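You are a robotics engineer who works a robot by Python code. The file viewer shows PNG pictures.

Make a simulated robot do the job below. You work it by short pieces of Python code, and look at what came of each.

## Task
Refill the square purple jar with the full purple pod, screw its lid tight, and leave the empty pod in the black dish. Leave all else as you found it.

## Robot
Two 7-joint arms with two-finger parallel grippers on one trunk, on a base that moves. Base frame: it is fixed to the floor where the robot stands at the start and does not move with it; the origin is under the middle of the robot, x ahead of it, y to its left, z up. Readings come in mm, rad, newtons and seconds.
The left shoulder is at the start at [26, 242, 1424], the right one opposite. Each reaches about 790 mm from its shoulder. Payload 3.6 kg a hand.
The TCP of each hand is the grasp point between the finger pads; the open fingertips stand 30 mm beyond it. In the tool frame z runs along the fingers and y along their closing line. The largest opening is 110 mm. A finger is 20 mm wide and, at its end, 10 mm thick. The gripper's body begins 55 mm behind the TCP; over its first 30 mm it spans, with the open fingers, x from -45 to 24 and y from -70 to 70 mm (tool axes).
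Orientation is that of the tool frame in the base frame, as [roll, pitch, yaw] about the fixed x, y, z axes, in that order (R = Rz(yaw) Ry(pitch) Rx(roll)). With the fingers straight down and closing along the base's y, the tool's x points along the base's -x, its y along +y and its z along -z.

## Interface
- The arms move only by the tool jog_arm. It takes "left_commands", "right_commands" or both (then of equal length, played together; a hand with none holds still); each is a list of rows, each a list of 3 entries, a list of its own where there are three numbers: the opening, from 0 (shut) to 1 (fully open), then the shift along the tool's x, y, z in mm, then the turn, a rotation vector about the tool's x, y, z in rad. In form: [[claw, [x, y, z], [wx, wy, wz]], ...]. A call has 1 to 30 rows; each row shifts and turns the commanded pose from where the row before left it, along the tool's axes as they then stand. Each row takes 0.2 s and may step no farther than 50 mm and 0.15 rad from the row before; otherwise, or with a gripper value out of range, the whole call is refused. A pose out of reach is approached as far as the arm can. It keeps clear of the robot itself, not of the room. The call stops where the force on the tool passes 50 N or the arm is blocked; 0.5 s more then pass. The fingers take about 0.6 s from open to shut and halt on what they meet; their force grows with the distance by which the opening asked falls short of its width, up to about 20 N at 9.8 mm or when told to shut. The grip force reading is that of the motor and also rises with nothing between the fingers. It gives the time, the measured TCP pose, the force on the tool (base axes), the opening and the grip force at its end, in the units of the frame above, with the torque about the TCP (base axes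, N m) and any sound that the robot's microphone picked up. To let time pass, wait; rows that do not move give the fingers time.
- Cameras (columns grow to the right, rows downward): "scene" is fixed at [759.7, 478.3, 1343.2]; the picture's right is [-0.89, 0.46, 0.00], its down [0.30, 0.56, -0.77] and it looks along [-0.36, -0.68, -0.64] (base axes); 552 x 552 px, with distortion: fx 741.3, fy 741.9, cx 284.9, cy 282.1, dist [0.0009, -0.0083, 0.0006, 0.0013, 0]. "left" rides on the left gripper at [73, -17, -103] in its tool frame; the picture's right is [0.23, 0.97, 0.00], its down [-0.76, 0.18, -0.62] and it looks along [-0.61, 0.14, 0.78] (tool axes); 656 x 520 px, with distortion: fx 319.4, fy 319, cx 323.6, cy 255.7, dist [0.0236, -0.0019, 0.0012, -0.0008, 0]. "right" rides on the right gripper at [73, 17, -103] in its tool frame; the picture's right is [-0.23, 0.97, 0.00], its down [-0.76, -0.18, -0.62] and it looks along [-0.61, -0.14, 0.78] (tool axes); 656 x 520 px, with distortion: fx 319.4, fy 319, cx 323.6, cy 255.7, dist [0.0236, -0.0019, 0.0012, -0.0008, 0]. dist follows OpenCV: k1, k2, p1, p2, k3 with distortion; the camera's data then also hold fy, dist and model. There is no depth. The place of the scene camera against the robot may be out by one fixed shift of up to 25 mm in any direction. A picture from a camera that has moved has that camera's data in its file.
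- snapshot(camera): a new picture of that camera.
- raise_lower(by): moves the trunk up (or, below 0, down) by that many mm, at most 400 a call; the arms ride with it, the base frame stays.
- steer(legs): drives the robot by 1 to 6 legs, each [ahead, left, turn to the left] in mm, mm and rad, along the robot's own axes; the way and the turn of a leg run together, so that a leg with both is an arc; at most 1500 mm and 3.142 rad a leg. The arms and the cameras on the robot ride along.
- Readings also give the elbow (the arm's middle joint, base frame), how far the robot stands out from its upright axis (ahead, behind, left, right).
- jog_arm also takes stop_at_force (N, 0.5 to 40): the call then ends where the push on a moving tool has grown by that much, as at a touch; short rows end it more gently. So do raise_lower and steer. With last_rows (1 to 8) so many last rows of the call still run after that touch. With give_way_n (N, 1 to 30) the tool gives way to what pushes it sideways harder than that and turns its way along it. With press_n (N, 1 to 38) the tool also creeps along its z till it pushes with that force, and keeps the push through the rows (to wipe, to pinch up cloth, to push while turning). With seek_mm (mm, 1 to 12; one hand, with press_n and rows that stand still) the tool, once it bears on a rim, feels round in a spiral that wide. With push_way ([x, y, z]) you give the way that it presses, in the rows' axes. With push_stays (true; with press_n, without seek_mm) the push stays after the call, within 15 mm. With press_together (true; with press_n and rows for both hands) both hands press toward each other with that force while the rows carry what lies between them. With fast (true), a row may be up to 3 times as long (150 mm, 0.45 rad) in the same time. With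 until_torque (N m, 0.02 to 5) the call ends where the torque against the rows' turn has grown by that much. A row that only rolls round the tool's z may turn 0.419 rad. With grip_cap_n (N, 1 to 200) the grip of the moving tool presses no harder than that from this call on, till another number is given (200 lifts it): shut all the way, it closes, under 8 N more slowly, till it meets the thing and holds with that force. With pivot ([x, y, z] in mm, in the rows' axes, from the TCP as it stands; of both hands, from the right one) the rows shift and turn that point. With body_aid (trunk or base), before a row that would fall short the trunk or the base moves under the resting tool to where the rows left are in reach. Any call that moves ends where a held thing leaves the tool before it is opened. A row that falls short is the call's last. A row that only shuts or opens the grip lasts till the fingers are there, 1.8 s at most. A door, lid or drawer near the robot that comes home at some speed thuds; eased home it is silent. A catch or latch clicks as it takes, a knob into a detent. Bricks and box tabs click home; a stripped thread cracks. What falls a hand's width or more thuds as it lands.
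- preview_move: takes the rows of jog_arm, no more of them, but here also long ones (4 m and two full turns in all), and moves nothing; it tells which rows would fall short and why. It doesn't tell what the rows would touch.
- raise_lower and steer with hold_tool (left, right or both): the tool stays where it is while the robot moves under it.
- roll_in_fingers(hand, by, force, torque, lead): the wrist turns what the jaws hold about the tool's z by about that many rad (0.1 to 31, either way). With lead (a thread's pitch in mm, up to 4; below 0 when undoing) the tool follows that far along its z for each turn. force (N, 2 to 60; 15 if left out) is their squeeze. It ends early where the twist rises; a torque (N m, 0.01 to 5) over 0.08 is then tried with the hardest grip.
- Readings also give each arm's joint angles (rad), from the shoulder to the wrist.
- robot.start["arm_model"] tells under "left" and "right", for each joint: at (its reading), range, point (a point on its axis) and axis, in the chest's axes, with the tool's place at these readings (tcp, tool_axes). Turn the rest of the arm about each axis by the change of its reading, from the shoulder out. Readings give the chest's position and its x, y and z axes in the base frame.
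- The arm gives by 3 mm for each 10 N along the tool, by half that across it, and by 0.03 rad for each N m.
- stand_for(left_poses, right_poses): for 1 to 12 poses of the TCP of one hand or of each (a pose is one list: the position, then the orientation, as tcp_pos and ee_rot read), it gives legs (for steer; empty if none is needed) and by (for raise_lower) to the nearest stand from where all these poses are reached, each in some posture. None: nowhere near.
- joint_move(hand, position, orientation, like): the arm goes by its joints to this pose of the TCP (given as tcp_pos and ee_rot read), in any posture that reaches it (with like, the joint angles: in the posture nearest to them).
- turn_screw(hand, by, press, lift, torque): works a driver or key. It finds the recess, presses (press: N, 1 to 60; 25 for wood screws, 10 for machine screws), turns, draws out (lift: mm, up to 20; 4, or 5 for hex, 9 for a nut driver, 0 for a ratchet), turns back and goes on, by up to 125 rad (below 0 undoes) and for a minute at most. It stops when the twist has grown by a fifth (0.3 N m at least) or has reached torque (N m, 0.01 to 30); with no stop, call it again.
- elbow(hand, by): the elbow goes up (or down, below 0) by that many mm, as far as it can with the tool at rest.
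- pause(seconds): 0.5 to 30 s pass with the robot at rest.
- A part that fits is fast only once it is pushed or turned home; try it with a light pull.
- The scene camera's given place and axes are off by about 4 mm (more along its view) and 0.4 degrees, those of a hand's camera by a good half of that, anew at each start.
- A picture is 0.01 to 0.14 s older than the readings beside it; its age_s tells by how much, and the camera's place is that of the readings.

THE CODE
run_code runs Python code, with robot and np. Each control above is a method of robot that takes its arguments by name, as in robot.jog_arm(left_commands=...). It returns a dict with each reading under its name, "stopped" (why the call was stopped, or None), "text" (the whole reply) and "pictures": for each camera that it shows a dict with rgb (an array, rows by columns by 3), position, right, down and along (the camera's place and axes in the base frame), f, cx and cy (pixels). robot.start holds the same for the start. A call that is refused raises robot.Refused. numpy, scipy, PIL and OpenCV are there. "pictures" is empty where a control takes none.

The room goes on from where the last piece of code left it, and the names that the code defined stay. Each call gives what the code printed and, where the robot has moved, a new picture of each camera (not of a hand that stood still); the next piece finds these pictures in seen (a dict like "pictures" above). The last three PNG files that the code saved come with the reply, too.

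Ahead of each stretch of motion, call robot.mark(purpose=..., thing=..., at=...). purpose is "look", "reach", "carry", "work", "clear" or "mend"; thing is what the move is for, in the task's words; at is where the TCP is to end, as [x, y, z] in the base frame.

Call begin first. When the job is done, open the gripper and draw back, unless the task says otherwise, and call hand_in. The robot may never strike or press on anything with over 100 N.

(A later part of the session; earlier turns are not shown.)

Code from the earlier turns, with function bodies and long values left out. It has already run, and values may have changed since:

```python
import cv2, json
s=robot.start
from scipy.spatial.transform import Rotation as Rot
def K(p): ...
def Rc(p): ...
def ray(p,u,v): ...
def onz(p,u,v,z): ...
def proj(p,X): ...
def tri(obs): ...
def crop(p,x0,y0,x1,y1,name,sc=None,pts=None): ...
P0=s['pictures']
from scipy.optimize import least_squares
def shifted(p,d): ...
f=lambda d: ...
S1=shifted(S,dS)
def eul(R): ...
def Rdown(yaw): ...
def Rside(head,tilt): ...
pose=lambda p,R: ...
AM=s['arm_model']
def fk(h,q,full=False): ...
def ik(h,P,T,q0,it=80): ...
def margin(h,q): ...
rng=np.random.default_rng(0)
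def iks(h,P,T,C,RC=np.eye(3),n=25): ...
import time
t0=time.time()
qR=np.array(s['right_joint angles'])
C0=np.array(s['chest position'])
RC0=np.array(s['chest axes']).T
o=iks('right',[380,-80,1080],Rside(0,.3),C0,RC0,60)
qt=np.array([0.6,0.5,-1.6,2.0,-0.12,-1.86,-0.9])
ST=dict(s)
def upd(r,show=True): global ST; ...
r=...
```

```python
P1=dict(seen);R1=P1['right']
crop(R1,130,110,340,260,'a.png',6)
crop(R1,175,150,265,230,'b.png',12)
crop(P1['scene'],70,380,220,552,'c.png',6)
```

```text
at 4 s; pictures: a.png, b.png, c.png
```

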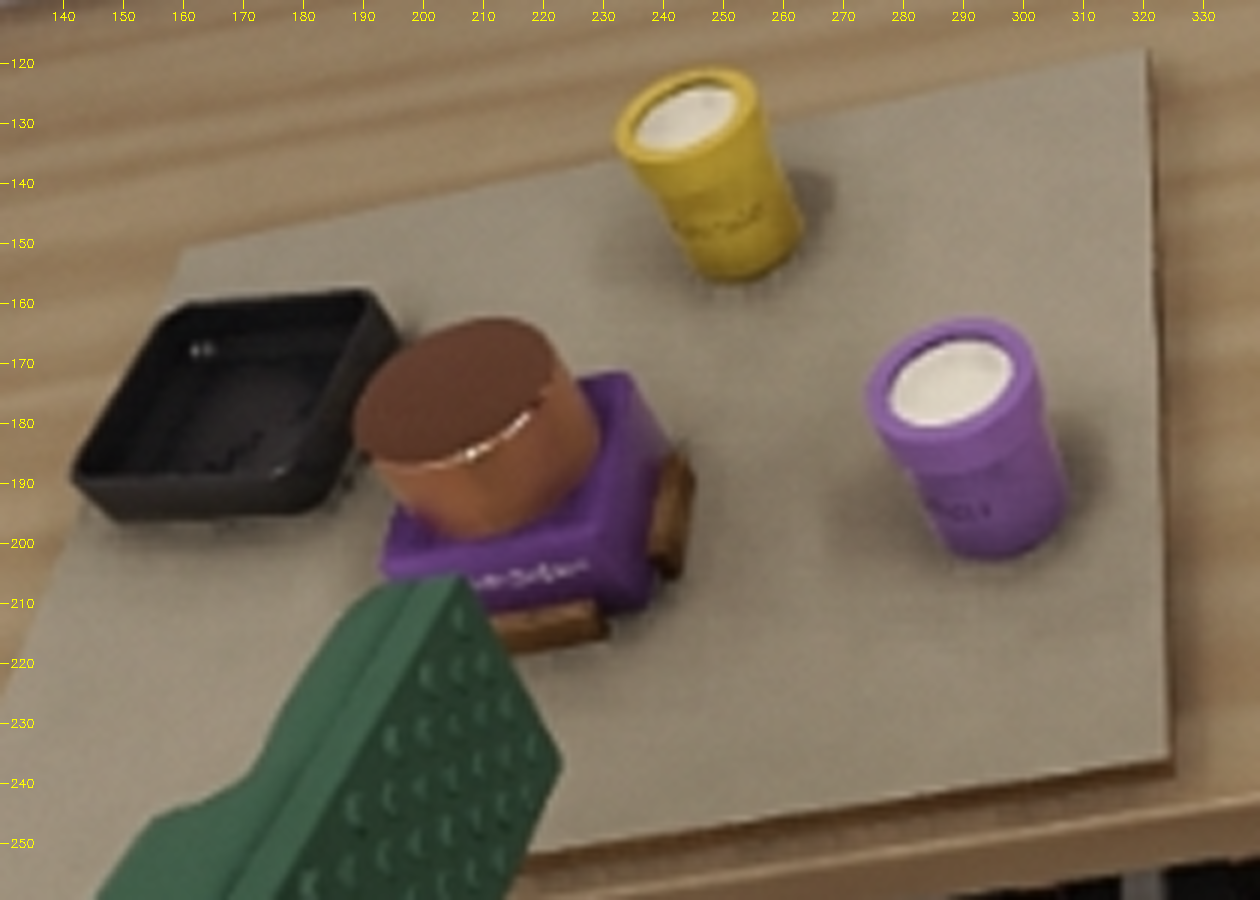

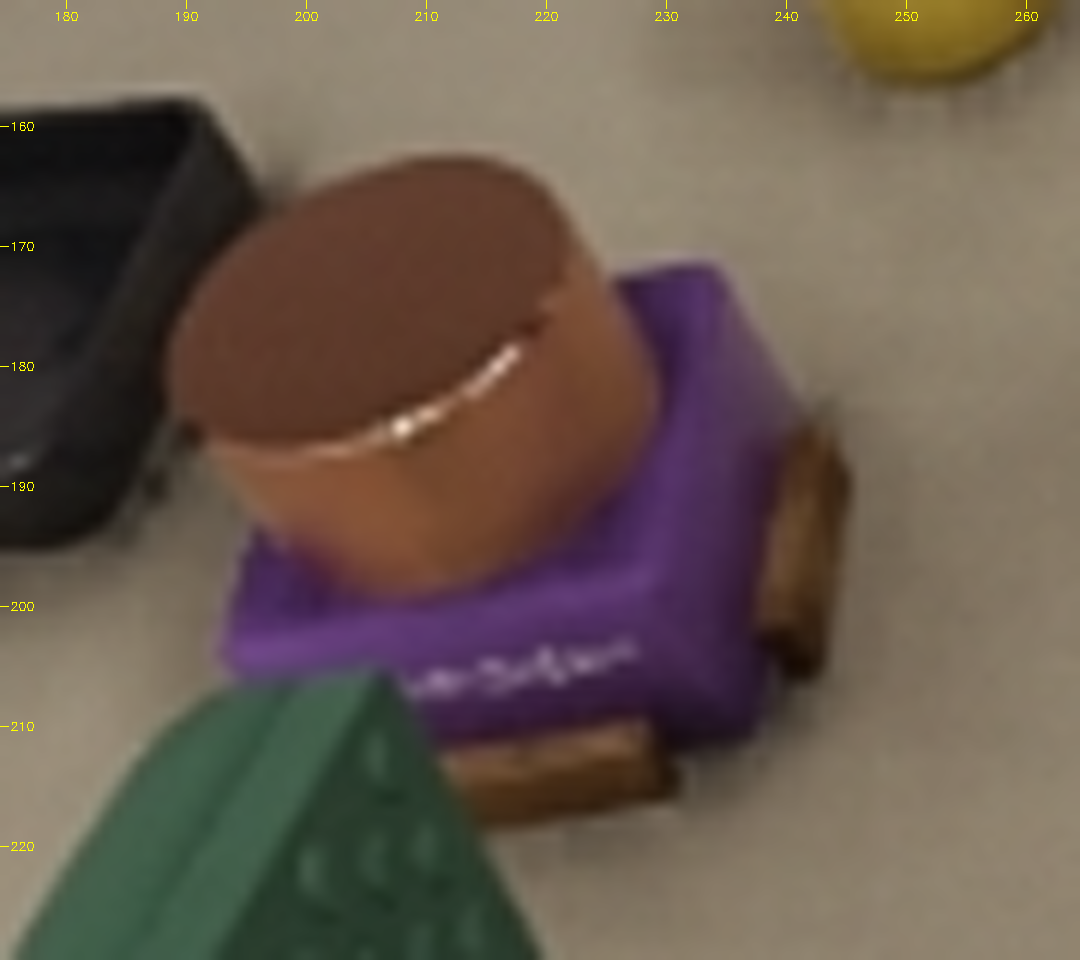

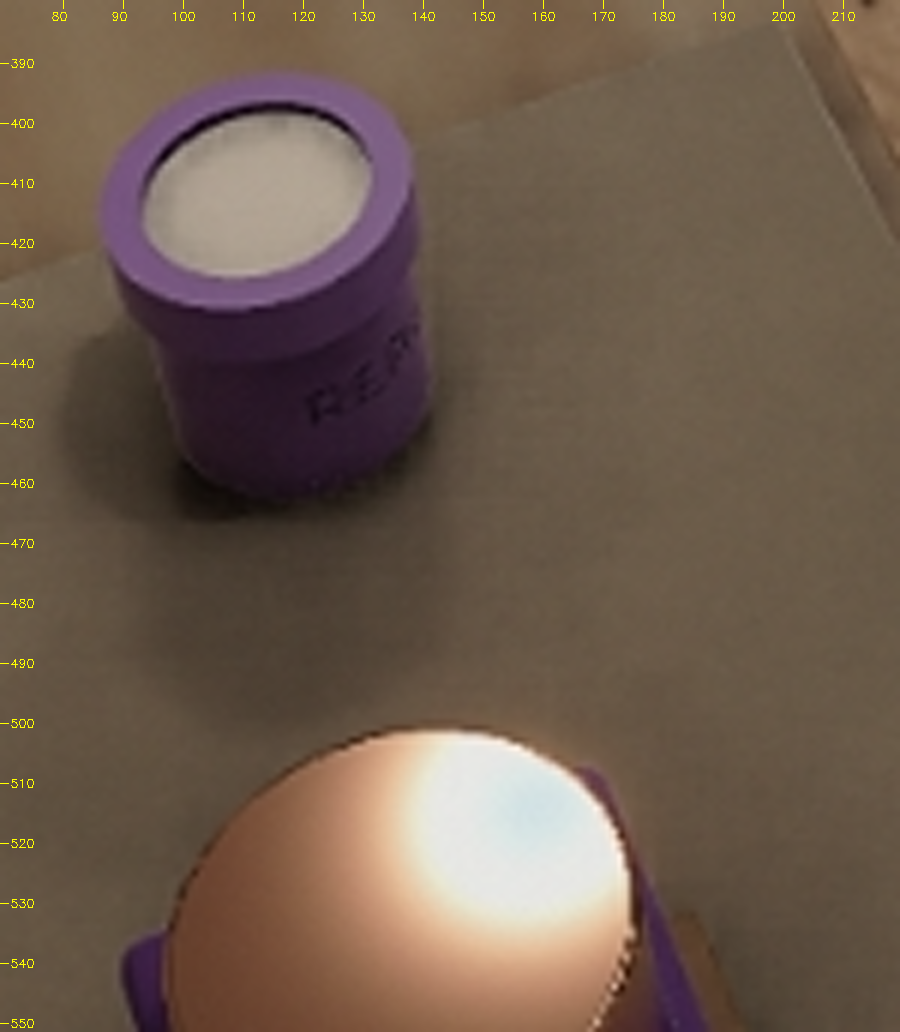

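```python
def TP(h,st=None):
    st=st or ST
    return np.array(st[h+'_tcp_pos'],float),Rot.from_euler('xyz',st[h+'_ee_rot']).as_matrix()
t,R=TP('right');tips2=[t+R@[x,y,30] for y in (-65,-55,55,65) for x in (-10,10)]
print(proj(S1,tips2))
crop(P1['scene'],300,20,430,130,'a.png',8,pts=proj(S1,tips2))
print('pod top',tri([(S1,112.5,411),(R1,287.7,172.8)]))
print('lid top',tri([(S1,136,535),(R1,205,174.8)]))
print('mat corner',tri([(S1,200,383.5),(R1,324,236)]))
print('mat corner L',tri([(P0['left'],406,305),(R1,115,267)]))
print('jar corner',tri([(S1,169,508),(R1,230,197.5)]),tri([(S1,90,537),(R1,234,171.5)]))
for z in (780,790):
    print('pod base',onz(S1,120,446,z),onz(R1,296.5,194,z),'yellow',onz(R1,254,149,z))
for z in (800,810): print('dish',[onz(R1,u,v,z) for u,v in ((140,189.5),(158,160),(192,157),(179,188.5))])
print('mat',[onz(R1,u,v,785) for u,v in ((160,151),(320.5,118),(324,236),(115,267))])
```

```text
[[387.98 119.82]
 [384.18 100.82]
 [381.58 115.04]
 [377.68  96.13]
 [319.16  68.44]
 [314.41  50.6 ]
 [314.12  64.67]
 [309.32  46.93]]
pod top (array([701.44,  15.86, 838.74]), [np.float64(2.3405093334621774), np.float64(2.3405093334622826)])
lid top (array([724.24, 150.41, 851.77]), [np.float64(2.319864150664635), np.float64(2.319864150664578)])
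mat corner (array([605.75, -23.72, 787.7 ]), [np.float64(2.445935040348616), np.float64(2.4459350403485893)])
mat corner L (array([617.83, 324.14, 788.67]), [np.float64(5.928055901021306), np.float64(5.928055901021538)])
jar corner (array([691.12, 119.27, 822.41]), [np.float64(3.8290456033339937), np.float64(3.8290456033339813)]) (array([753.89, 116.9 , 823.21]), [np.float64(2.2639463577416543), np.float64(2.2639463577417547)])
pod base [699.35  10.15 780.  ] [716.43  17.53 780.  ] yellow [869.41 103.69 780.  ]
pod base [700.54  18.34 790.  ] [705.83  14.82 790.  ] yellow [854.79  98.72 790.  ]
dish [array([795.68, 323.86, 800.  ]), array([877.34, 305.61, 800.  ]), array([860.74, 226.64, 800.  ]), array([773.55, 237.59, 800.  ])]
dish [array([782.29, 312.52, 810.  ]), array([861.69, 294.78, 810.  ]), array([845.56, 217.99, 810.  ]), array([760.78, 228.64, 810.  ])]
mat [array([932.27, 324.63, 785.  ]), array([912.44, -39.13, 785.  ]), array([610.22, -24.73, 785.  ]), array([628.47, 334.08, 785.  ])]
at 4 s; pictures: a.png
```

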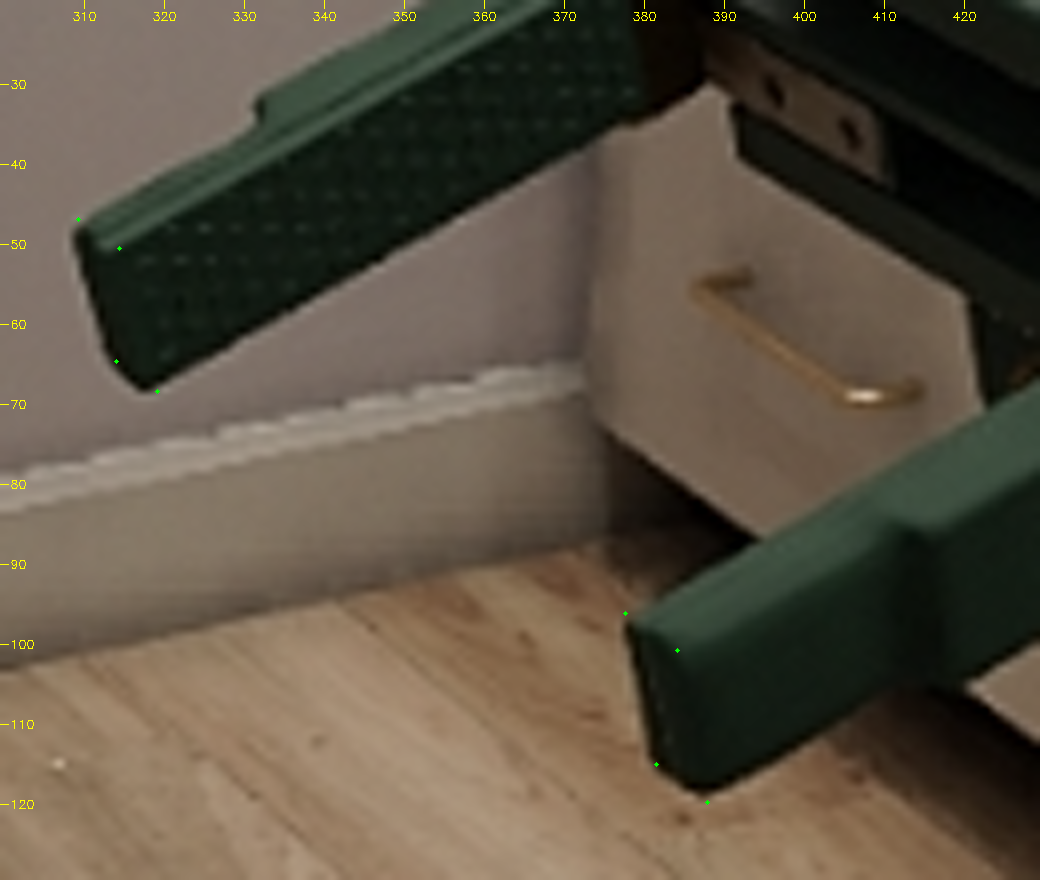

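```python
robot.mark(purpose='reach',thing='lid of the square purple jar',at=[643,221,996])
r=upd(robot.steer(legs=[[260,70,0]]))
print(r['text'])
```

```text
t 7.2 stopped: None
  left [647.5, 222.0, 996.2] [-3.141, -0.002, -3.136] F [0.3, -0.4, 0.8] M [0.01, -0.01, 0.01] w 109.8 gf 0.1 q [0.192, -0.058, -0.236, 1.71, 0.916, -2.429, 1.168]
  right [655.5, 1.0, 1060.0] [3.127, -1.268, 0.019] F [0.1, 0.2, 0.8] M [0.0, 0.0, -0.02] w 109.9 gf 0.1 q [0.562, 0.454, -1.581, 1.902, -0.171, -1.798, -0.925]
time: 7.2
left_tcp_pos: [647.5, 222.0, 996.2]
left_ee_rot: [-3.141, -0.002, -3.136]
left_wrist_force: [0.3, -0.4, 0.8]
left_moment: [0.01, -0.01, 0.01]
left_grip_width: 109.8
left_grip_force: 0.1
left_joint angles: [0.192, -0.058, -0.236, 1.71, 0.916, -2.429, 1.168]
left_elbow: [372.5, 282.9, 1121.5]
right_tcp_pos: [655.5, 1.0, 1060.0]
right_ee_rot: [3.127, -1.268, 0.019]
right_wrist_force: [0.1, 0.2, 0.8]
right_moment: [0.0, 0.0, -0.02]
right_grip_width: 109.9
right_grip_force: 0.1
right_joint angles: [0.562, 0.454, -1.581, 1.902, -0.171, -1.798, -0.925]
right_elbow: [445.1, -278.8, 1172.7]
trunk travel left (down, up): [-537.0, 226.0]
robot x, y, heading: [268.4, 69.2, 0.007]
stands out: [440.0, 316.0, 298.0, 408.0]
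chest position: [272.3, 68.4, 1424.7]
chest axes: [[0.9998, 0.0048, -0.0183], [-0.0048, 1.0, 0.0002], [0.0183, -0.0001, 0.9998]]
at 7 s; pictures: scene, right, left
```

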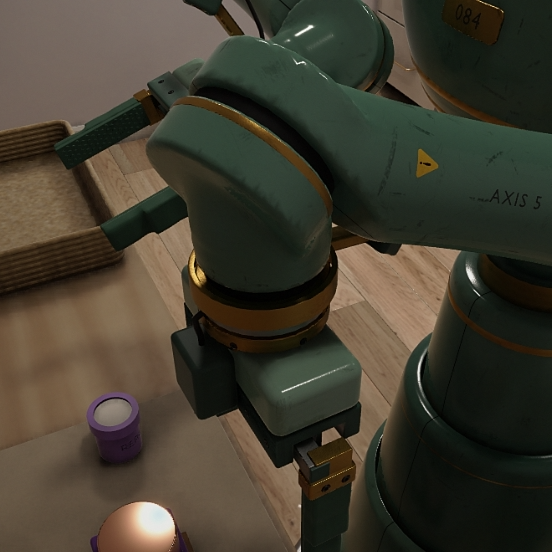

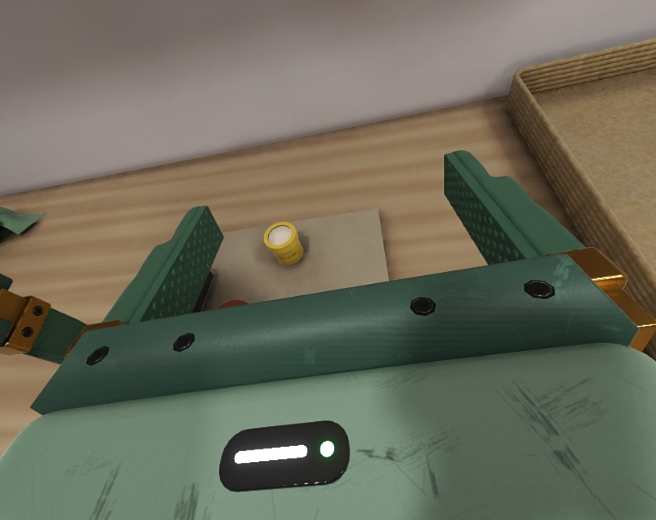

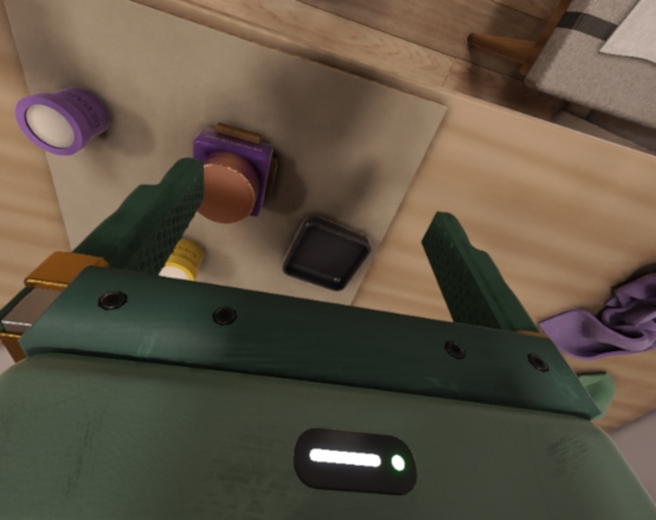

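```python
P2=dict(seen);L2=P2['left'];R2=P2['right'];ST2=dict(ST)
crop(L2,180,110,290,235,'a.png',8)
crop(L2,5,75,125,170,'b.png',8)
crop(L2,270,200,385,305,'c.png',8)
```

```text
at 7 s; pictures: a.png, b.png, c.png
```

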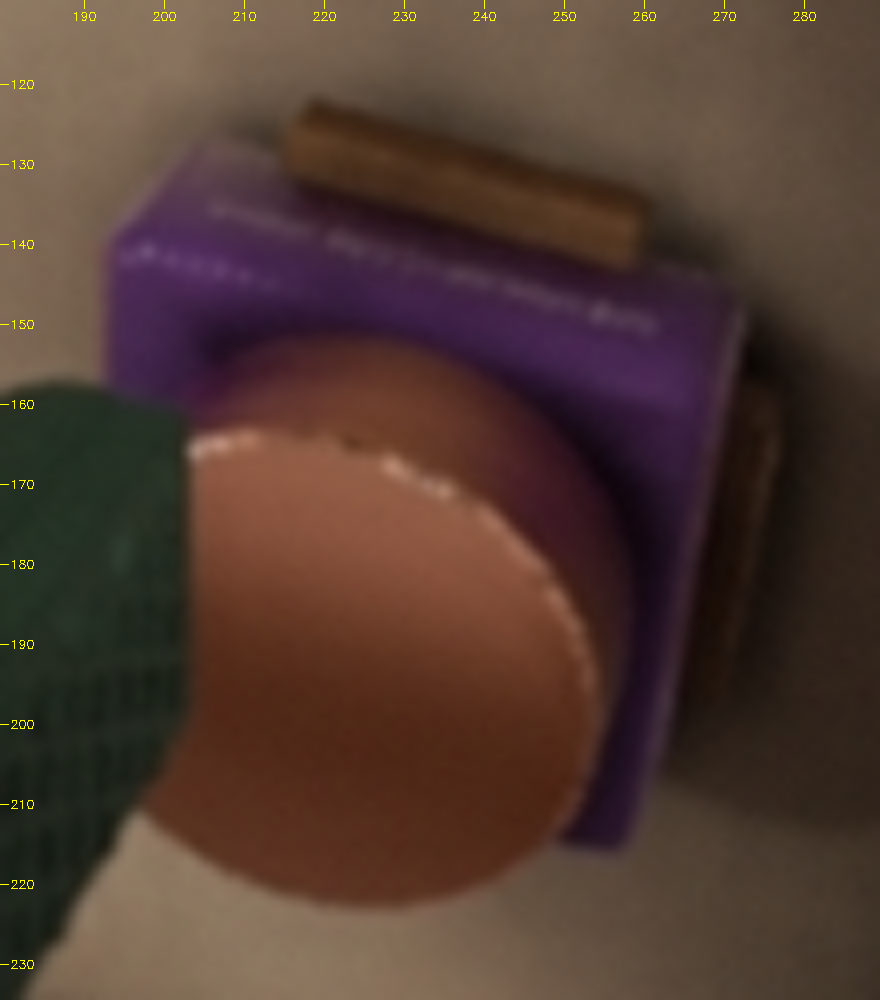

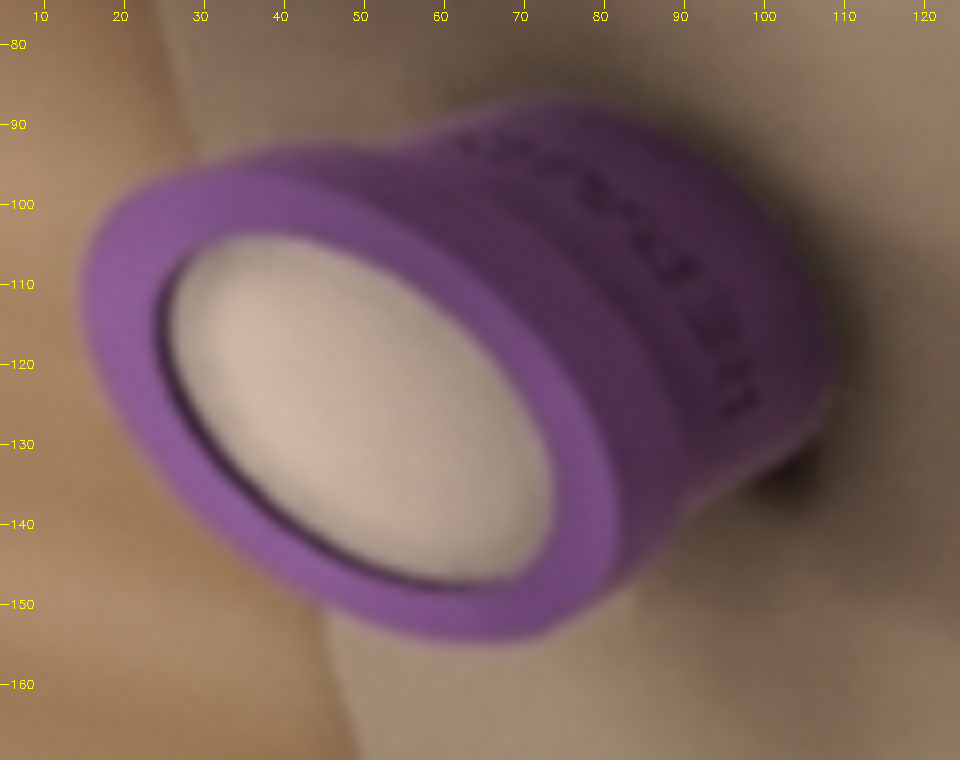

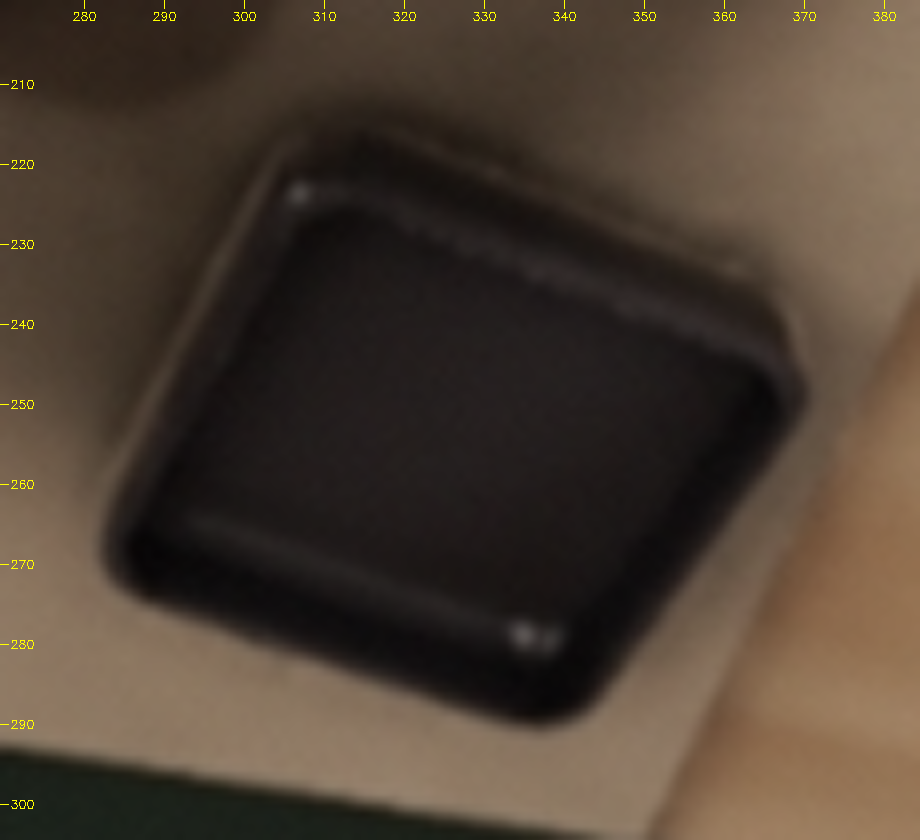

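```python
def circ(p,pts,z):
    X=np.array([onz(p,u,v,z)[:2] for u,v in pts])
    r=least_squares(lambda a:np.linalg.norm(X-a[:2],axis=1)-a[2],np.r_[X.mean(0),25]);return r.x,np.abs(r.fun).max().round(2)
def unc(pts,x0,y0,sc): return [(x0+u/sc-.5,y0+v/sc-.5) for u,v in pts]
lidL2=unc([(195,446),(270,432),(390,462),(490,512),(560,600),(598,720),(570,820),(490,885),(370,909),(250,885),(145,810)],180,110,8)
podL2=unc([(80,290),(110,210),(200,170),(320,182),(450,250),(560,360),(620,500),(580,610),(480,645),(330,605),(190,500),(105,380)],5,75,8)
podS=unc([(101,222),(130,140),(200,88),(280,72),(370,100),(413,175),(380,250),(300,298),(220,312),(135,285)],70,380,6)
lidS=unc([(166,950),(195,865),(270,780),(350,742),(440,728),(540,750),(605,810),(633,900),(600,1010)],70,380,6)
lidR1=unc([(166,370),(200,290),(300,200),(440,156),(530,180),(567,250),(520,340),(400,420),(280,450),(195,430)],175,150,12)
for z in (846,850,854,858): print('lid',z,circ(L2,lidL2,z),circ(S1,lidS,z),circ(R1,lidR1,z))
for z in (832,836,840): print('pod',z,circ(L2,podL2,z),circ(S1,podS,z))
print('mat corner',tri([(L2,446,106),(R1,115,267)]),tri([(L2,446,106),(P0['left'],406,313)]),tri([(R2,378,209),(R1,320.5,118)]))
dc=[(304.5,220),(373,246),(340,293),(280,272)]
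for a,b in zip(dc,((179,188.5),(140,189.5),(158,160),(192,157))): print(tri([(L2,*a),(R1,*b)]),onz(L2,*a,806))
CMD={h:TP(h) for h in ('left','right')};GR={'left':1.,'right':1.}
def rows_from(h,way,start=None):
    p,R=start or CMD[h];rows=[]
    for g,P,T in way:
        P=np.array(P,float)
        rows.append([float(g),[float(a) for a in R.T@(P-p)],[float(a) for a in Rot.from_matrix(R.T@T).as_rotvec()]]);p,R=P,T
    return rows
def ease(n,k=.25):
    t=(np.arange(n)+.5)/n;v=np.minimum(1,np.minimum(t,1-t)/k+.25);return np.cumsum(v)/v.sum()
pl=CMD['left'][0]
way=[(1,pl+(np.array([722,150,960])-pl)*a,Rdown(-3.6*a)) for a in ease(30,.12)]
print(robot.preview_move(left_commands=rows_from('left',way))['text'])
```

```text
lid 846 (array([724.37, 147.37,  28.69]), np.float64(0.49)) (array([721.8 , 147.97,  28.59]), np.float64(0.23)) (array([735.46, 154.05,  28.68]), np.float64(0.88))
lid 850 (array([721.99, 148.26,  28.23]), np.float64(0.49)) (array([722.15, 150.58,  28.36]), np.float64(0.23)) (array([730.09, 151.  ,  28.32]), np.float64(0.87))
lid 854 (array([719.6 , 149.15,  27.78]), np.float64(0.48)) (array([722.51, 153.18,  28.13]), np.float64(0.22)) (array([724.72, 147.96,  27.95]), np.float64(0.86))
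lid 858 (array([717.22, 150.05,  27.32]), np.float64(0.47)) (array([722.87, 155.78,  27.9 ]), np.float64(0.22)) (array([719.35, 144.92,  27.59]), np.float64(0.85))
pod 832 (array([702.78,  11.39,  22.72]), np.float64(0.29)) (array([699.58,  12.28,  23.  ]), np.float64(0.5))
pod 836 (array([700.85,  14.28,  22.37]), np.float64(0.28)) (array([700.1 ,  15.88,  22.82]), np.float64(0.49))
pod 840 (array([698.91,  17.17,  22.03]), np.float64(0.28)) (array([700.62,  19.48,  22.64]), np.float64(0.49))
mat corner (array([620.65, 325.09, 793.72]), [np.float64(0.8594063673876531), np.float64(0.8594063673875292)]) (array([620.23, 324.71, 793.82]), [np.float64(0.9499042589931209), np.float64(0.9499042589930544)]) (array([904.88, -39.1 , 789.46]), [np.float64(0.6490264391573527), np.float64(0.6490264391572398)])
(array([753.24, 224.94, 814.48]), [np.float64(1.471713801618234), np.float64(1.4717138016181064)]) [757.13 226.39 806.  ]
(array([766.75, 302.89, 819.28]), [np.float64(2.8440913976208706), np.float64(2.844091397620867)]) [773.19 309.19 806.  ]
(array([848.61, 288.47, 815.8 ]), [np.float64(2.7315711430746172), np.float64(2.731571143074429)]) [854.86 292.5  806.  ]
(array([828.53, 210.46, 818.67]), [np.float64(2.521100689219673), np.float64(2.5211006892196117)]) [836.97 212.01 806.  ]
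every row is in reach
at 7 s; pictures: scene
```

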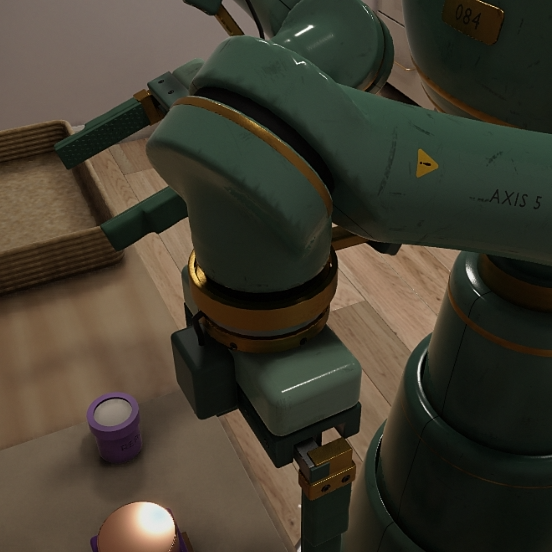

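```python
def camtool(h,p,st):
    t,R=TP(h,st);return R.T@(p['position']-t),R.T@Rc(p)
CT={'left':camtool('left',L2,ST2),'right':camtool('right',R2,ST2)}
def vcam(h,P,T):
    q=dict(L2);c,M=CT[h];q['position']=np.array(P)+T@c;M=T@M;q['right'],q['down'],q['along']=M.T;return q
C2=np.array(ST['chest position']);RC2=np.array(ST['chest axes']).T
for P,hd,tl in (([560,50,860],65,.05),([560,40,855],58,.0),([565,-20,860],50,.05)):
    T=Rside(np.radians(hd),tl);v=vcam('right',P,T)
    print(proj(v,[[721,149,790],[721,149,851],[721,149,900],[700,15,790],[700,15,836]]).tolist())
    q=ik('right',RC2.T@(np.array(P)+[0,0,230]-C2),RC2.T@T,ST['right_joint angles']);print(q,fk('right',q,True)[2][[3,5]]@RC2.T+C2)
def slerp(A,B,a): return A@Rot.from_rotvec(Rot.from_matrix(A.T@B).as_rotvec()*a).as_matrix()
pr,Rr=CMD['right'];PR=np.array([560,40,1085.]);TR=Rside(np.radians(58),0.)
e=np.r_[ease(16),np.ones(14)]
wr=[(1,pr+(PR-pr)*a,slerp(Rr,TR,a)) for a in e]
pl,Rl=CMD['left']
wl=[(1-.25*a,pl+(np.array([721,149,950])-pl)*a,Rdown(-3.7*a)) for a in ease(30,.12)]
print(robot.preview_move(left_commands=rows_from('left',wl),right_commands=rows_from('right',wr))['text'])
q=np.array(ST['left_joint angles'])
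for g,P,T in wl: q=ik('left',RC2.T@(P-C2),RC2.T@T,q)
print(q)
for dz in np.linspace(0,150,6): q=ik('left',RC2.T@(P+[0,0,dz]-C2),RC2.T@T,q)
print(q)
```

```text
[[459.8586184907656, 165.8439431988998], [464.1225949884707, 89.99984957665069], [469.08173306796584, 6.802763956238778], [615.8279991561633, 259.45028151955455], [654.0902819475551, 183.74621643778602]]
[ 1.03  0.69 -2.19  1.98 -1.31 -0.9  -0.53] [[ 502.   -351.67 1274.17]
 [ 479.71 -121.99 1099.45]]
[[425.013530021909, 167.69861754701327], [422.5167843102146, 96.79585272381453], [420.07897824444024, 22.2287731771992], [571.5837498066605, 233.94802146104755], [594.2936505795946, 159.6903050746433]]
[ 0.95  0.68 -2.18  1.97 -1.24 -1.06 -0.55] [[ 490.35 -350.96 1258.43]
 [ 459.13 -121.3  1085.05]]
[[347.36190251958465, 154.99538876407885], [335.7835018473693, 94.69513761723309], [323.9702331897656, 32.95722819297632], [447.57585235533065, 198.36127123172372], [449.236879309797, 140.62418975366438]]
[ 0.92  0.87 -2.15  2.07 -1.2  -1.08 -0.59] [[ 457.59 -394.47 1275.89]
 [ 442.87 -165.44 1099.52]]
every row is in reach
[ 0.73  0.15 -1.04  1.11  1.21 -1.74 -2.39]
[ 0.89  0.25 -0.98  1.5   1.68 -2.3  -1.92]
at 7 s; pictures: scene
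```

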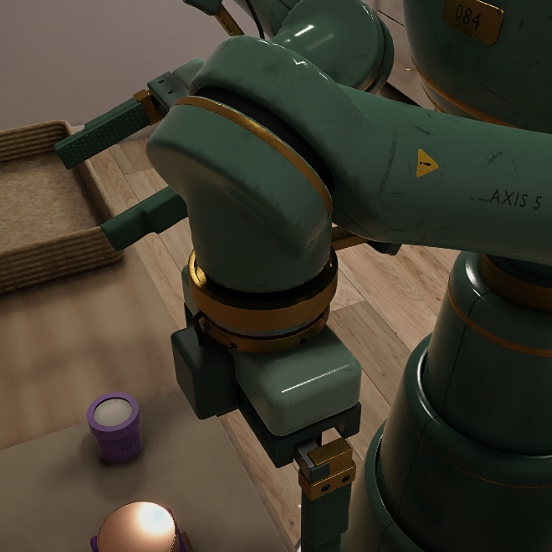

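```python
def go(left=None,right=None,show=True,**kw):
    a={}
    if left: a['left_commands']=rows_from('left',left)
    if right: a['right_commands']=rows_from('right',right)
    r=upd(robot.jog_arm(**a,**kw),show)
    for h,w in (('left',left),('right',right)):
        if w:
            CMD[h]=(np.array(w[-1][1],float),w[-1][2]) if not r['stopped'] else TP(h)
            GR[h]=w[-1][0]
    ex=[l for l in r['text'].split('\n') if l.split(':')[0] not in s]
    if ex: print('  >>',ex)
    return r
robot.mark(purpose='reach',thing='lid of the square purple jar',at=[721,149,950])
r=go(left=wl,right=wr)
ST3=dict(ST)
```

```text
t 13.5 stopped: None
  left [719.6, 149.1, 950.0] [-3.137, 0.001, -0.555] F [0.2, 1.2, 0.3] M [0.01, 0.01, -0.04] w 82.1 gf 0.1 q [0.733, 0.152, -1.049, 1.117, 1.213, -1.742, -2.381]
  right [560.7, 40.9, 1084.8] [1.054, -1.568, 3.099] F [0.3, -0.1, 0.8] M [-0.02, -0.01, -0.02] w 109.9 gf 0.0 q [0.976, 0.674, -2.204, 1.965, -1.218, -1.091, -0.538]
  left joints allow a turn about the tool's z of [0.524, -4.014]
  right joints allow a turn about the tool's z of [3.491, -2.618]
  >> ["left joints allow a turn about the tool's z of: [0.524, -4.014]", "right joints allow a turn about the tool's z of: [3.491, -2.618]"]
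at 14 s; pictures: scene, right, left
```

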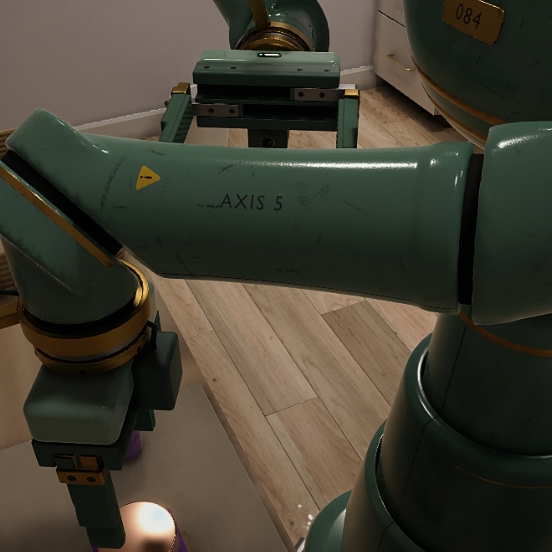

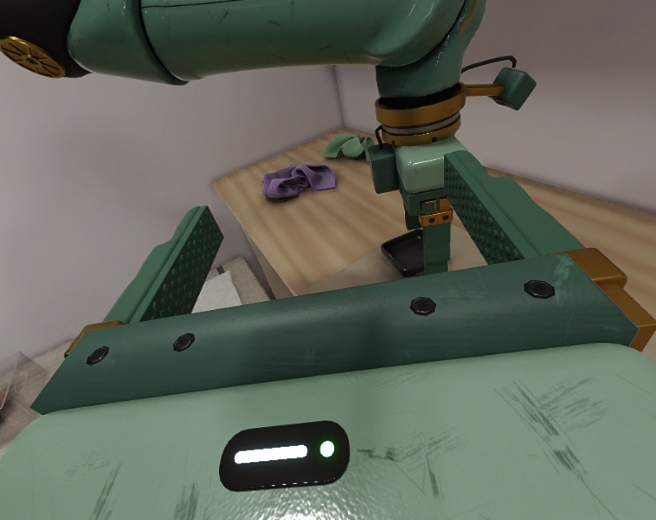

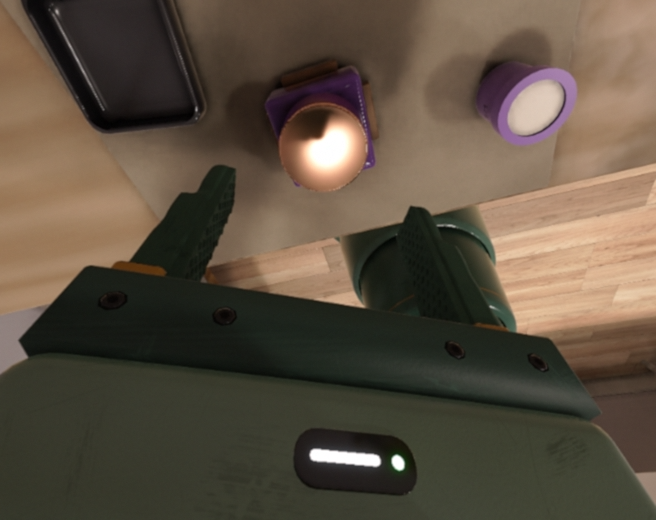

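```python
P3=dict(seen);L3=P3['left']
robot.mark(purpose='reach',thing='lid of the square purple jar',at=[721,149,950])
r=upd(robot.raise_lower(by=-230,hold_tool='left'))
print(r['text'])
CMD={h:TP(h) for h in ('left','right')};ST4=dict(ST)
```

```text
t 17.5 stopped: None
  left [719.4, 150.4, 950.5] [-3.137, -0.001, -0.554] F [-1.1, -0.5, -0.9] M [0.04, 0.01, -0.01] w 82.1 gf 0.0 q [1.206, 0.368, -1.107, 1.792, 2.094, -2.459, -1.51]
  right [559.9, 40.7, 855.3] [1.04, -1.566, 3.112] F [0.2, -0.3, 0.1] M [-0.01, 0.01, -0.03] w 109.9 gf 0.1 q [0.497, 0.829, -1.578, 2.054, -1.632, -0.634, -0.744]
time: 17.5
left_tcp_pos: [719.4, 150.4, 950.5]
left_ee_rot: [-3.137, -0.001, -0.554]
left_wrist_force: [-1.1, -0.5, -0.9]
left_moment: [0.04, 0.01, -0.01]
left_grip_width: 82.1
left_grip_force: 0.0
left_joint angles: [1.206, 0.368, -1.107, 1.792, 2.094, -2.459, -1.51]
left_elbow: [601.3, 400.9, 1057.0]
right_tcp_pos: [559.9, 40.7, 855.3]
right_ee_rot: [1.04, -1.566, 3.112]
right_wrist_force: [0.2, -0.3, 0.1]
right_moment: [-0.01, 0.01, -0.03]
right_grip_width: 109.9
right_grip_force: 0.1
right_joint angles: [0.497, 0.829, -1.578, 2.054, -1.632, -0.634, -0.744]
right_elbow: [419.1, -383.5, 971.9]
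trunk travel left (down, up): [-307.0, 456.0]
robot x, y, heading: [268.2, 69.1, 0.007]
stands out: [552.0, 316.0, 397.0, 514.0]
chest position: [315.9, 69.3, 1192.2]
chest axes: [[0.9899, 0.0047, -0.1416], [-0.0048, 1.0, 0.0], [0.1416, 0.0007, 0.9899]]
at 18 s; pictures: scene, right
```

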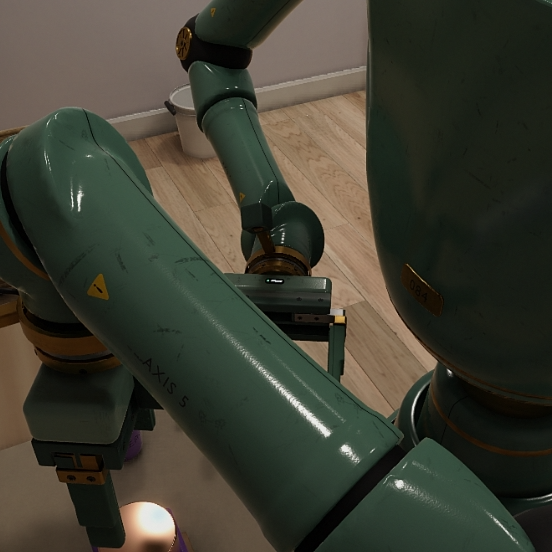

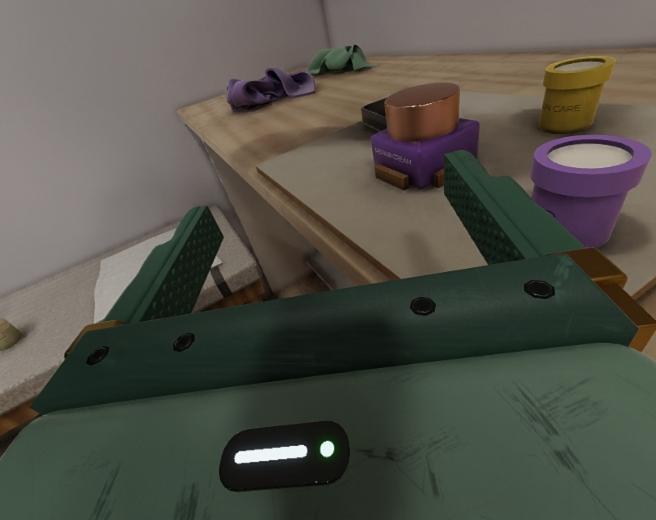

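```python
R4=seen['right']
def snap(c):
    r=robot.snapshot(camera=c);return r['pictures'][c]
L4=snap('left')
crop(L4,255,50,395,200,'a.png',7)
crop(R4,355,70,495,200,'b.png',8)
crop(R4,520,120,656,255,'c.png',7)
```

```text
at 18 s; pictures: a.png, b.png, c.png
```

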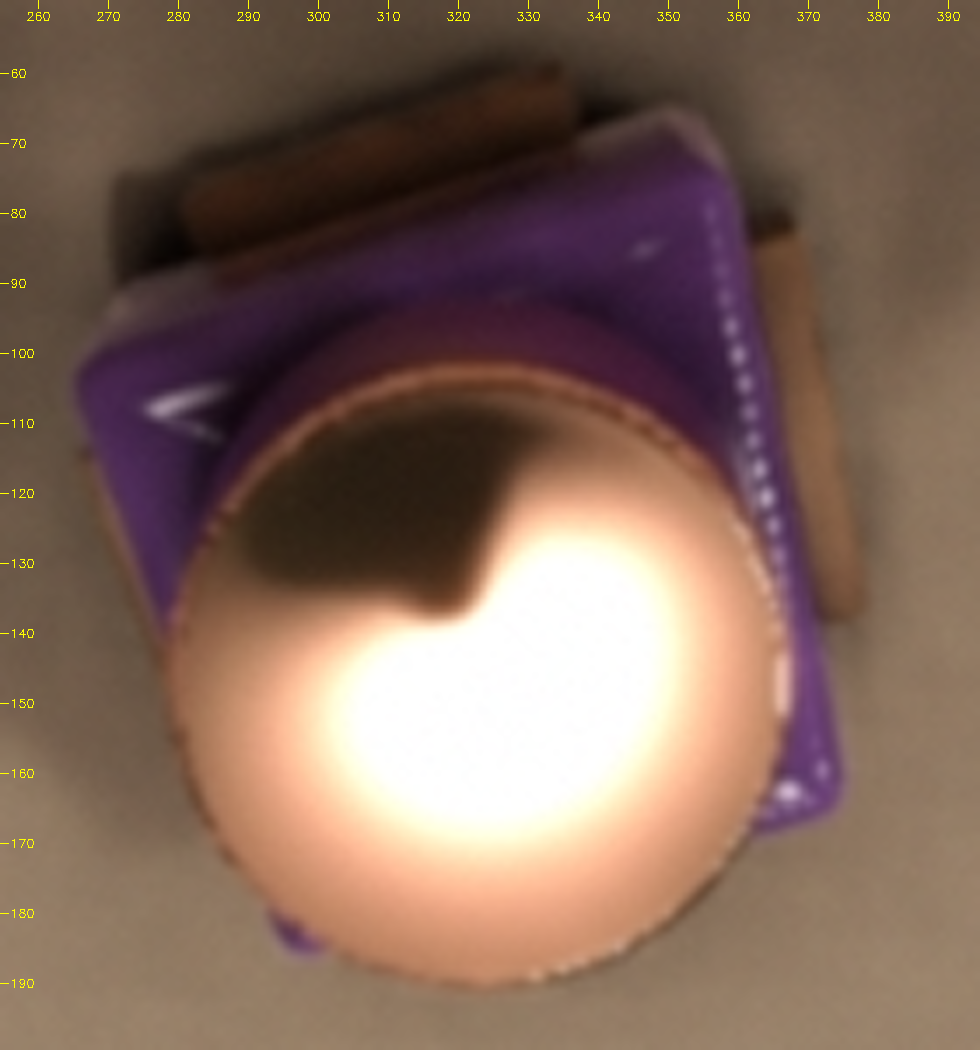

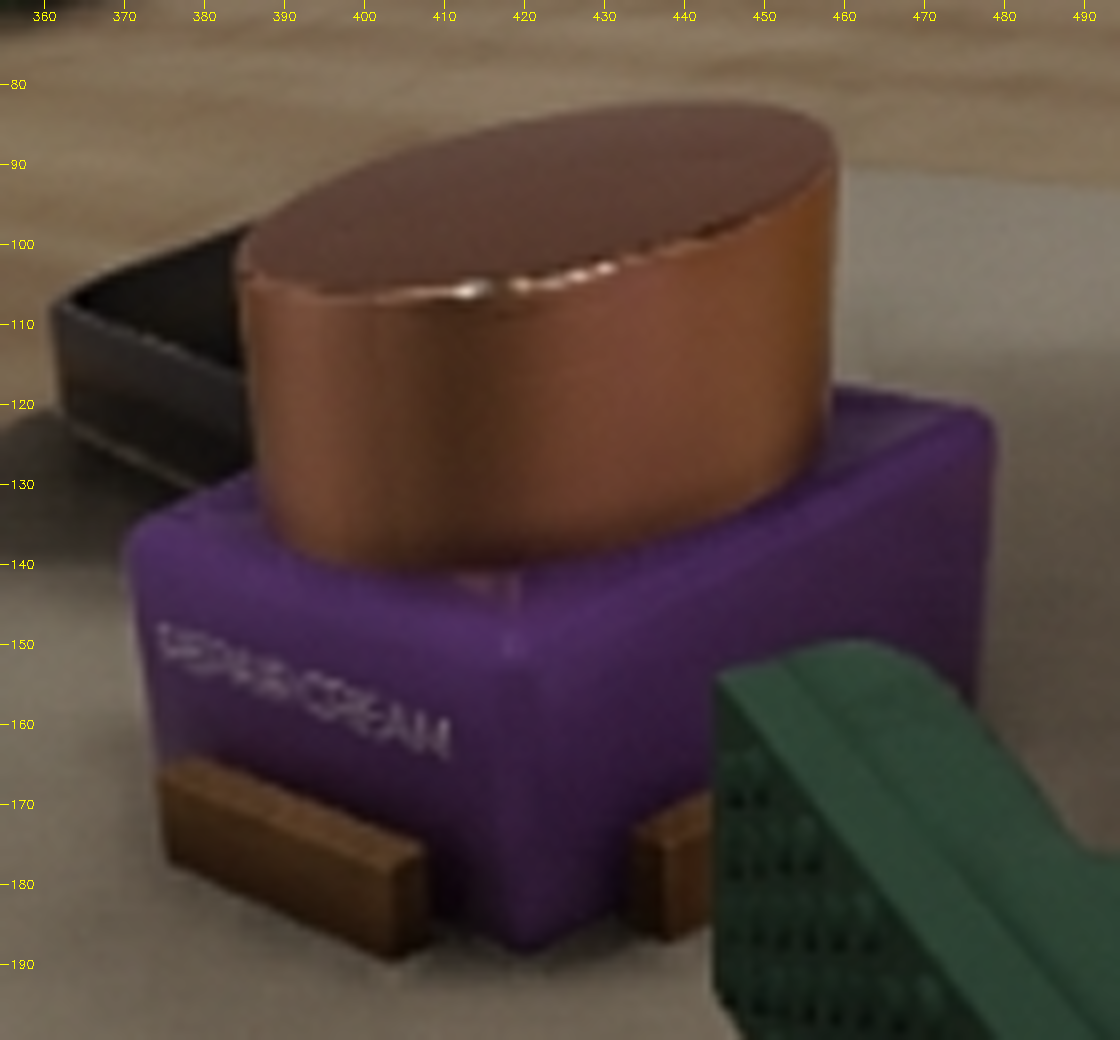

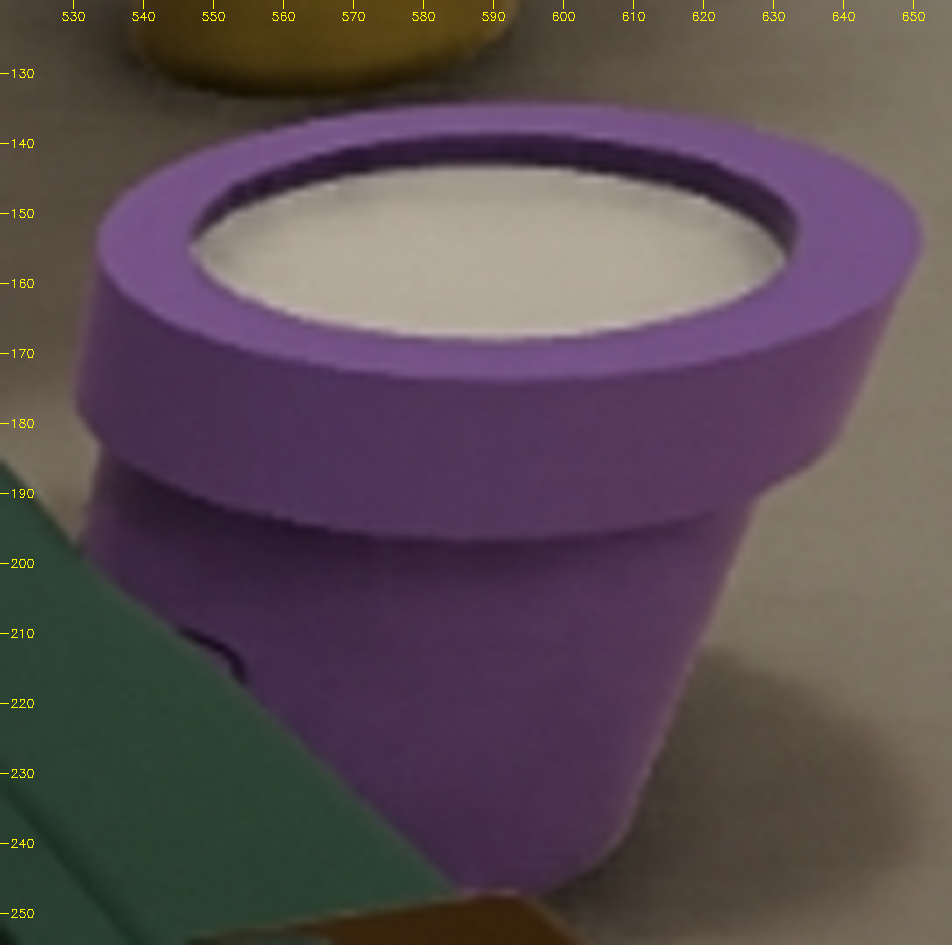

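```python
lidL4=unc([(166,665),(190,560),(260,460),(360,388),(470,363),(600,388),(710,465),(775,580),(791,690),(755,830),(670,925),(560,980),(480,990),(360,966),(240,880),(183,770)],255,50,7)
lidR4=unc([(237,260),(290,205),(400,153),(550,114),(700,101),(800,113),(838,155),(790,200),(690,245),(580,275),(470,291),(340,297),(270,286)],355,70,8)
podR4=unc([(98,245),(150,180),(280,127),(420,105),(550,102),(720,122),(860,170),(922,238),(860,305),(700,362),(510,380),(300,360),(150,305)],520,120,7)
for z in (846,850,854): print('lid',z,circ(L2,lidL2,z),circ(L4,lidL4,z),circ(R4,lidR4,z))
def contour(p,mask_fn,seed):
    hsv=cv2.cvtColor(p['rgb'],cv2.COLOR_RGB2HSV).astype(int);m=mask_fn(hsv).astype(np.uint8)
    n,lab=cv2.connectedComponents(m);m=(lab==lab[seed[1],seed[0]]).astype(np.uint8)
    return max(cv2.findContours(m,cv2.RETR_EXTERNAL,cv2.CHAIN_APPROX_NONE)[0],key=len)[:,0].astype(float)
crop(L4,465,45,595,160,'a.png',8)
for z in (832,836,840): print('pod',z,circ(L2,podL2,z),circ(R4,podR4,z))
lidbot=unc([(275,530),(330,562),(420,575),(520,567),(620,548),(720,520),(800,475)],355,70,8)
for z in (819,821,823,825): print('lid bottom',z,[np.linalg.norm(onz(R4,u,v,z)[:2]-[721,149]).round(1) for u,v in lidbot])
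colbot=unc([(100,440),(200,495),(330,528),(480,540),(620,530),(740,502),(820,460)],520,120,7)
for z in (822,824,826,828): print('collar bottom',z,circ(R4,colbot,z))
def chest(): return np.array(ST['chest position']),np.array(ST['chest axes']).T
def qtrack(h,way,q=None):
    C,RC=chest();q=np.array(ST[h+'_joint angles']) if q is None else q
    for g,P,T in way:
        q=ik(h,RC.T@(np.array(P)-C),RC.T@T,q)
        if q is None: return None
    return q
print(qtrack('left',[(1,[721,149,950-90*a],Rdown(-3.7)) for a in ease(8)]))
```

```text
lid 846 (array([724.37, 147.37,  28.69]), np.float64(0.49)) (array([718.89, 149.68,  29.23]), np.float64(0.3)) (array([747.1 , 176.15,  32.52]), np.float64(1.48))
lid 850 (array([721.99, 148.26,  28.23]), np.float64(0.49)) (array([720.28, 149.19,  28.66]), np.float64(0.29)) (array([736.09, 165.02,  30.94]), np.float64(1.41))
lid 854 (array([719.6 , 149.15,  27.78]), np.float64(0.48)) (array([721.67, 148.7 ,  28.1 ]), np.float64(0.29)) (array([725.08, 153.89,  29.37]), np.float64(1.34))
pod 832 (array([702.78,  11.39,  22.72]), np.float64(0.29)) (array([720.18,  26.79,  24.8 ]), np.float64(0.45))
pod 836 (array([700.85,  14.28,  22.37]), np.float64(0.28)) (array([711.87,  23.43,  23.78]), np.float64(0.43))
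pod 840 (array([698.91,  17.17,  22.03]), np.float64(0.28)) (array([703.57,  20.08,  22.75]), np.float64(0.41))
lid bottom 819 [np.float64(36.9), np.float64(24.8), np.float64(13.3), np.float64(3.0), np.float64(7.4), np.float64(18.0), np.float64(29.6)]
lid bottom 821 [np.float64(33.5), np.float64(23.1), np.float64(13.8), np.float64(6.9), np.float64(8.8), np.float64(17.3), np.float64(27.0)]
lid bottom 823 [np.float64(30.8), np.float64(22.6), np.float64(16.1), np.float64(11.8), np.float64(12.5), np.float64(18.2), np.float64(25.4)]
lid bottom 825 [np.float64(29.0), np.float64(23.4), np.float64(19.6), np.float64(16.9), np.float64(16.9), np.float64(20.4), np.float64(24.9)]
collar bottom 822 (array([714.26,  24.1 ,  23.95]), np.float64(0.14))
collar bottom 824 (array([710.6 ,  22.64,  23.5 ]), np.float64(0.13))
collar bottom 826 (array([706.95,  21.17,  23.05]), np.float64(0.13))
collar bottom 828 (array([703.3,  19.7,  22.6]), np.float64(0.13))
[ 0.93  0.3  -1.    1.69  1.72 -2.37 -1.76]
at 18 s; pictures: a.png
```

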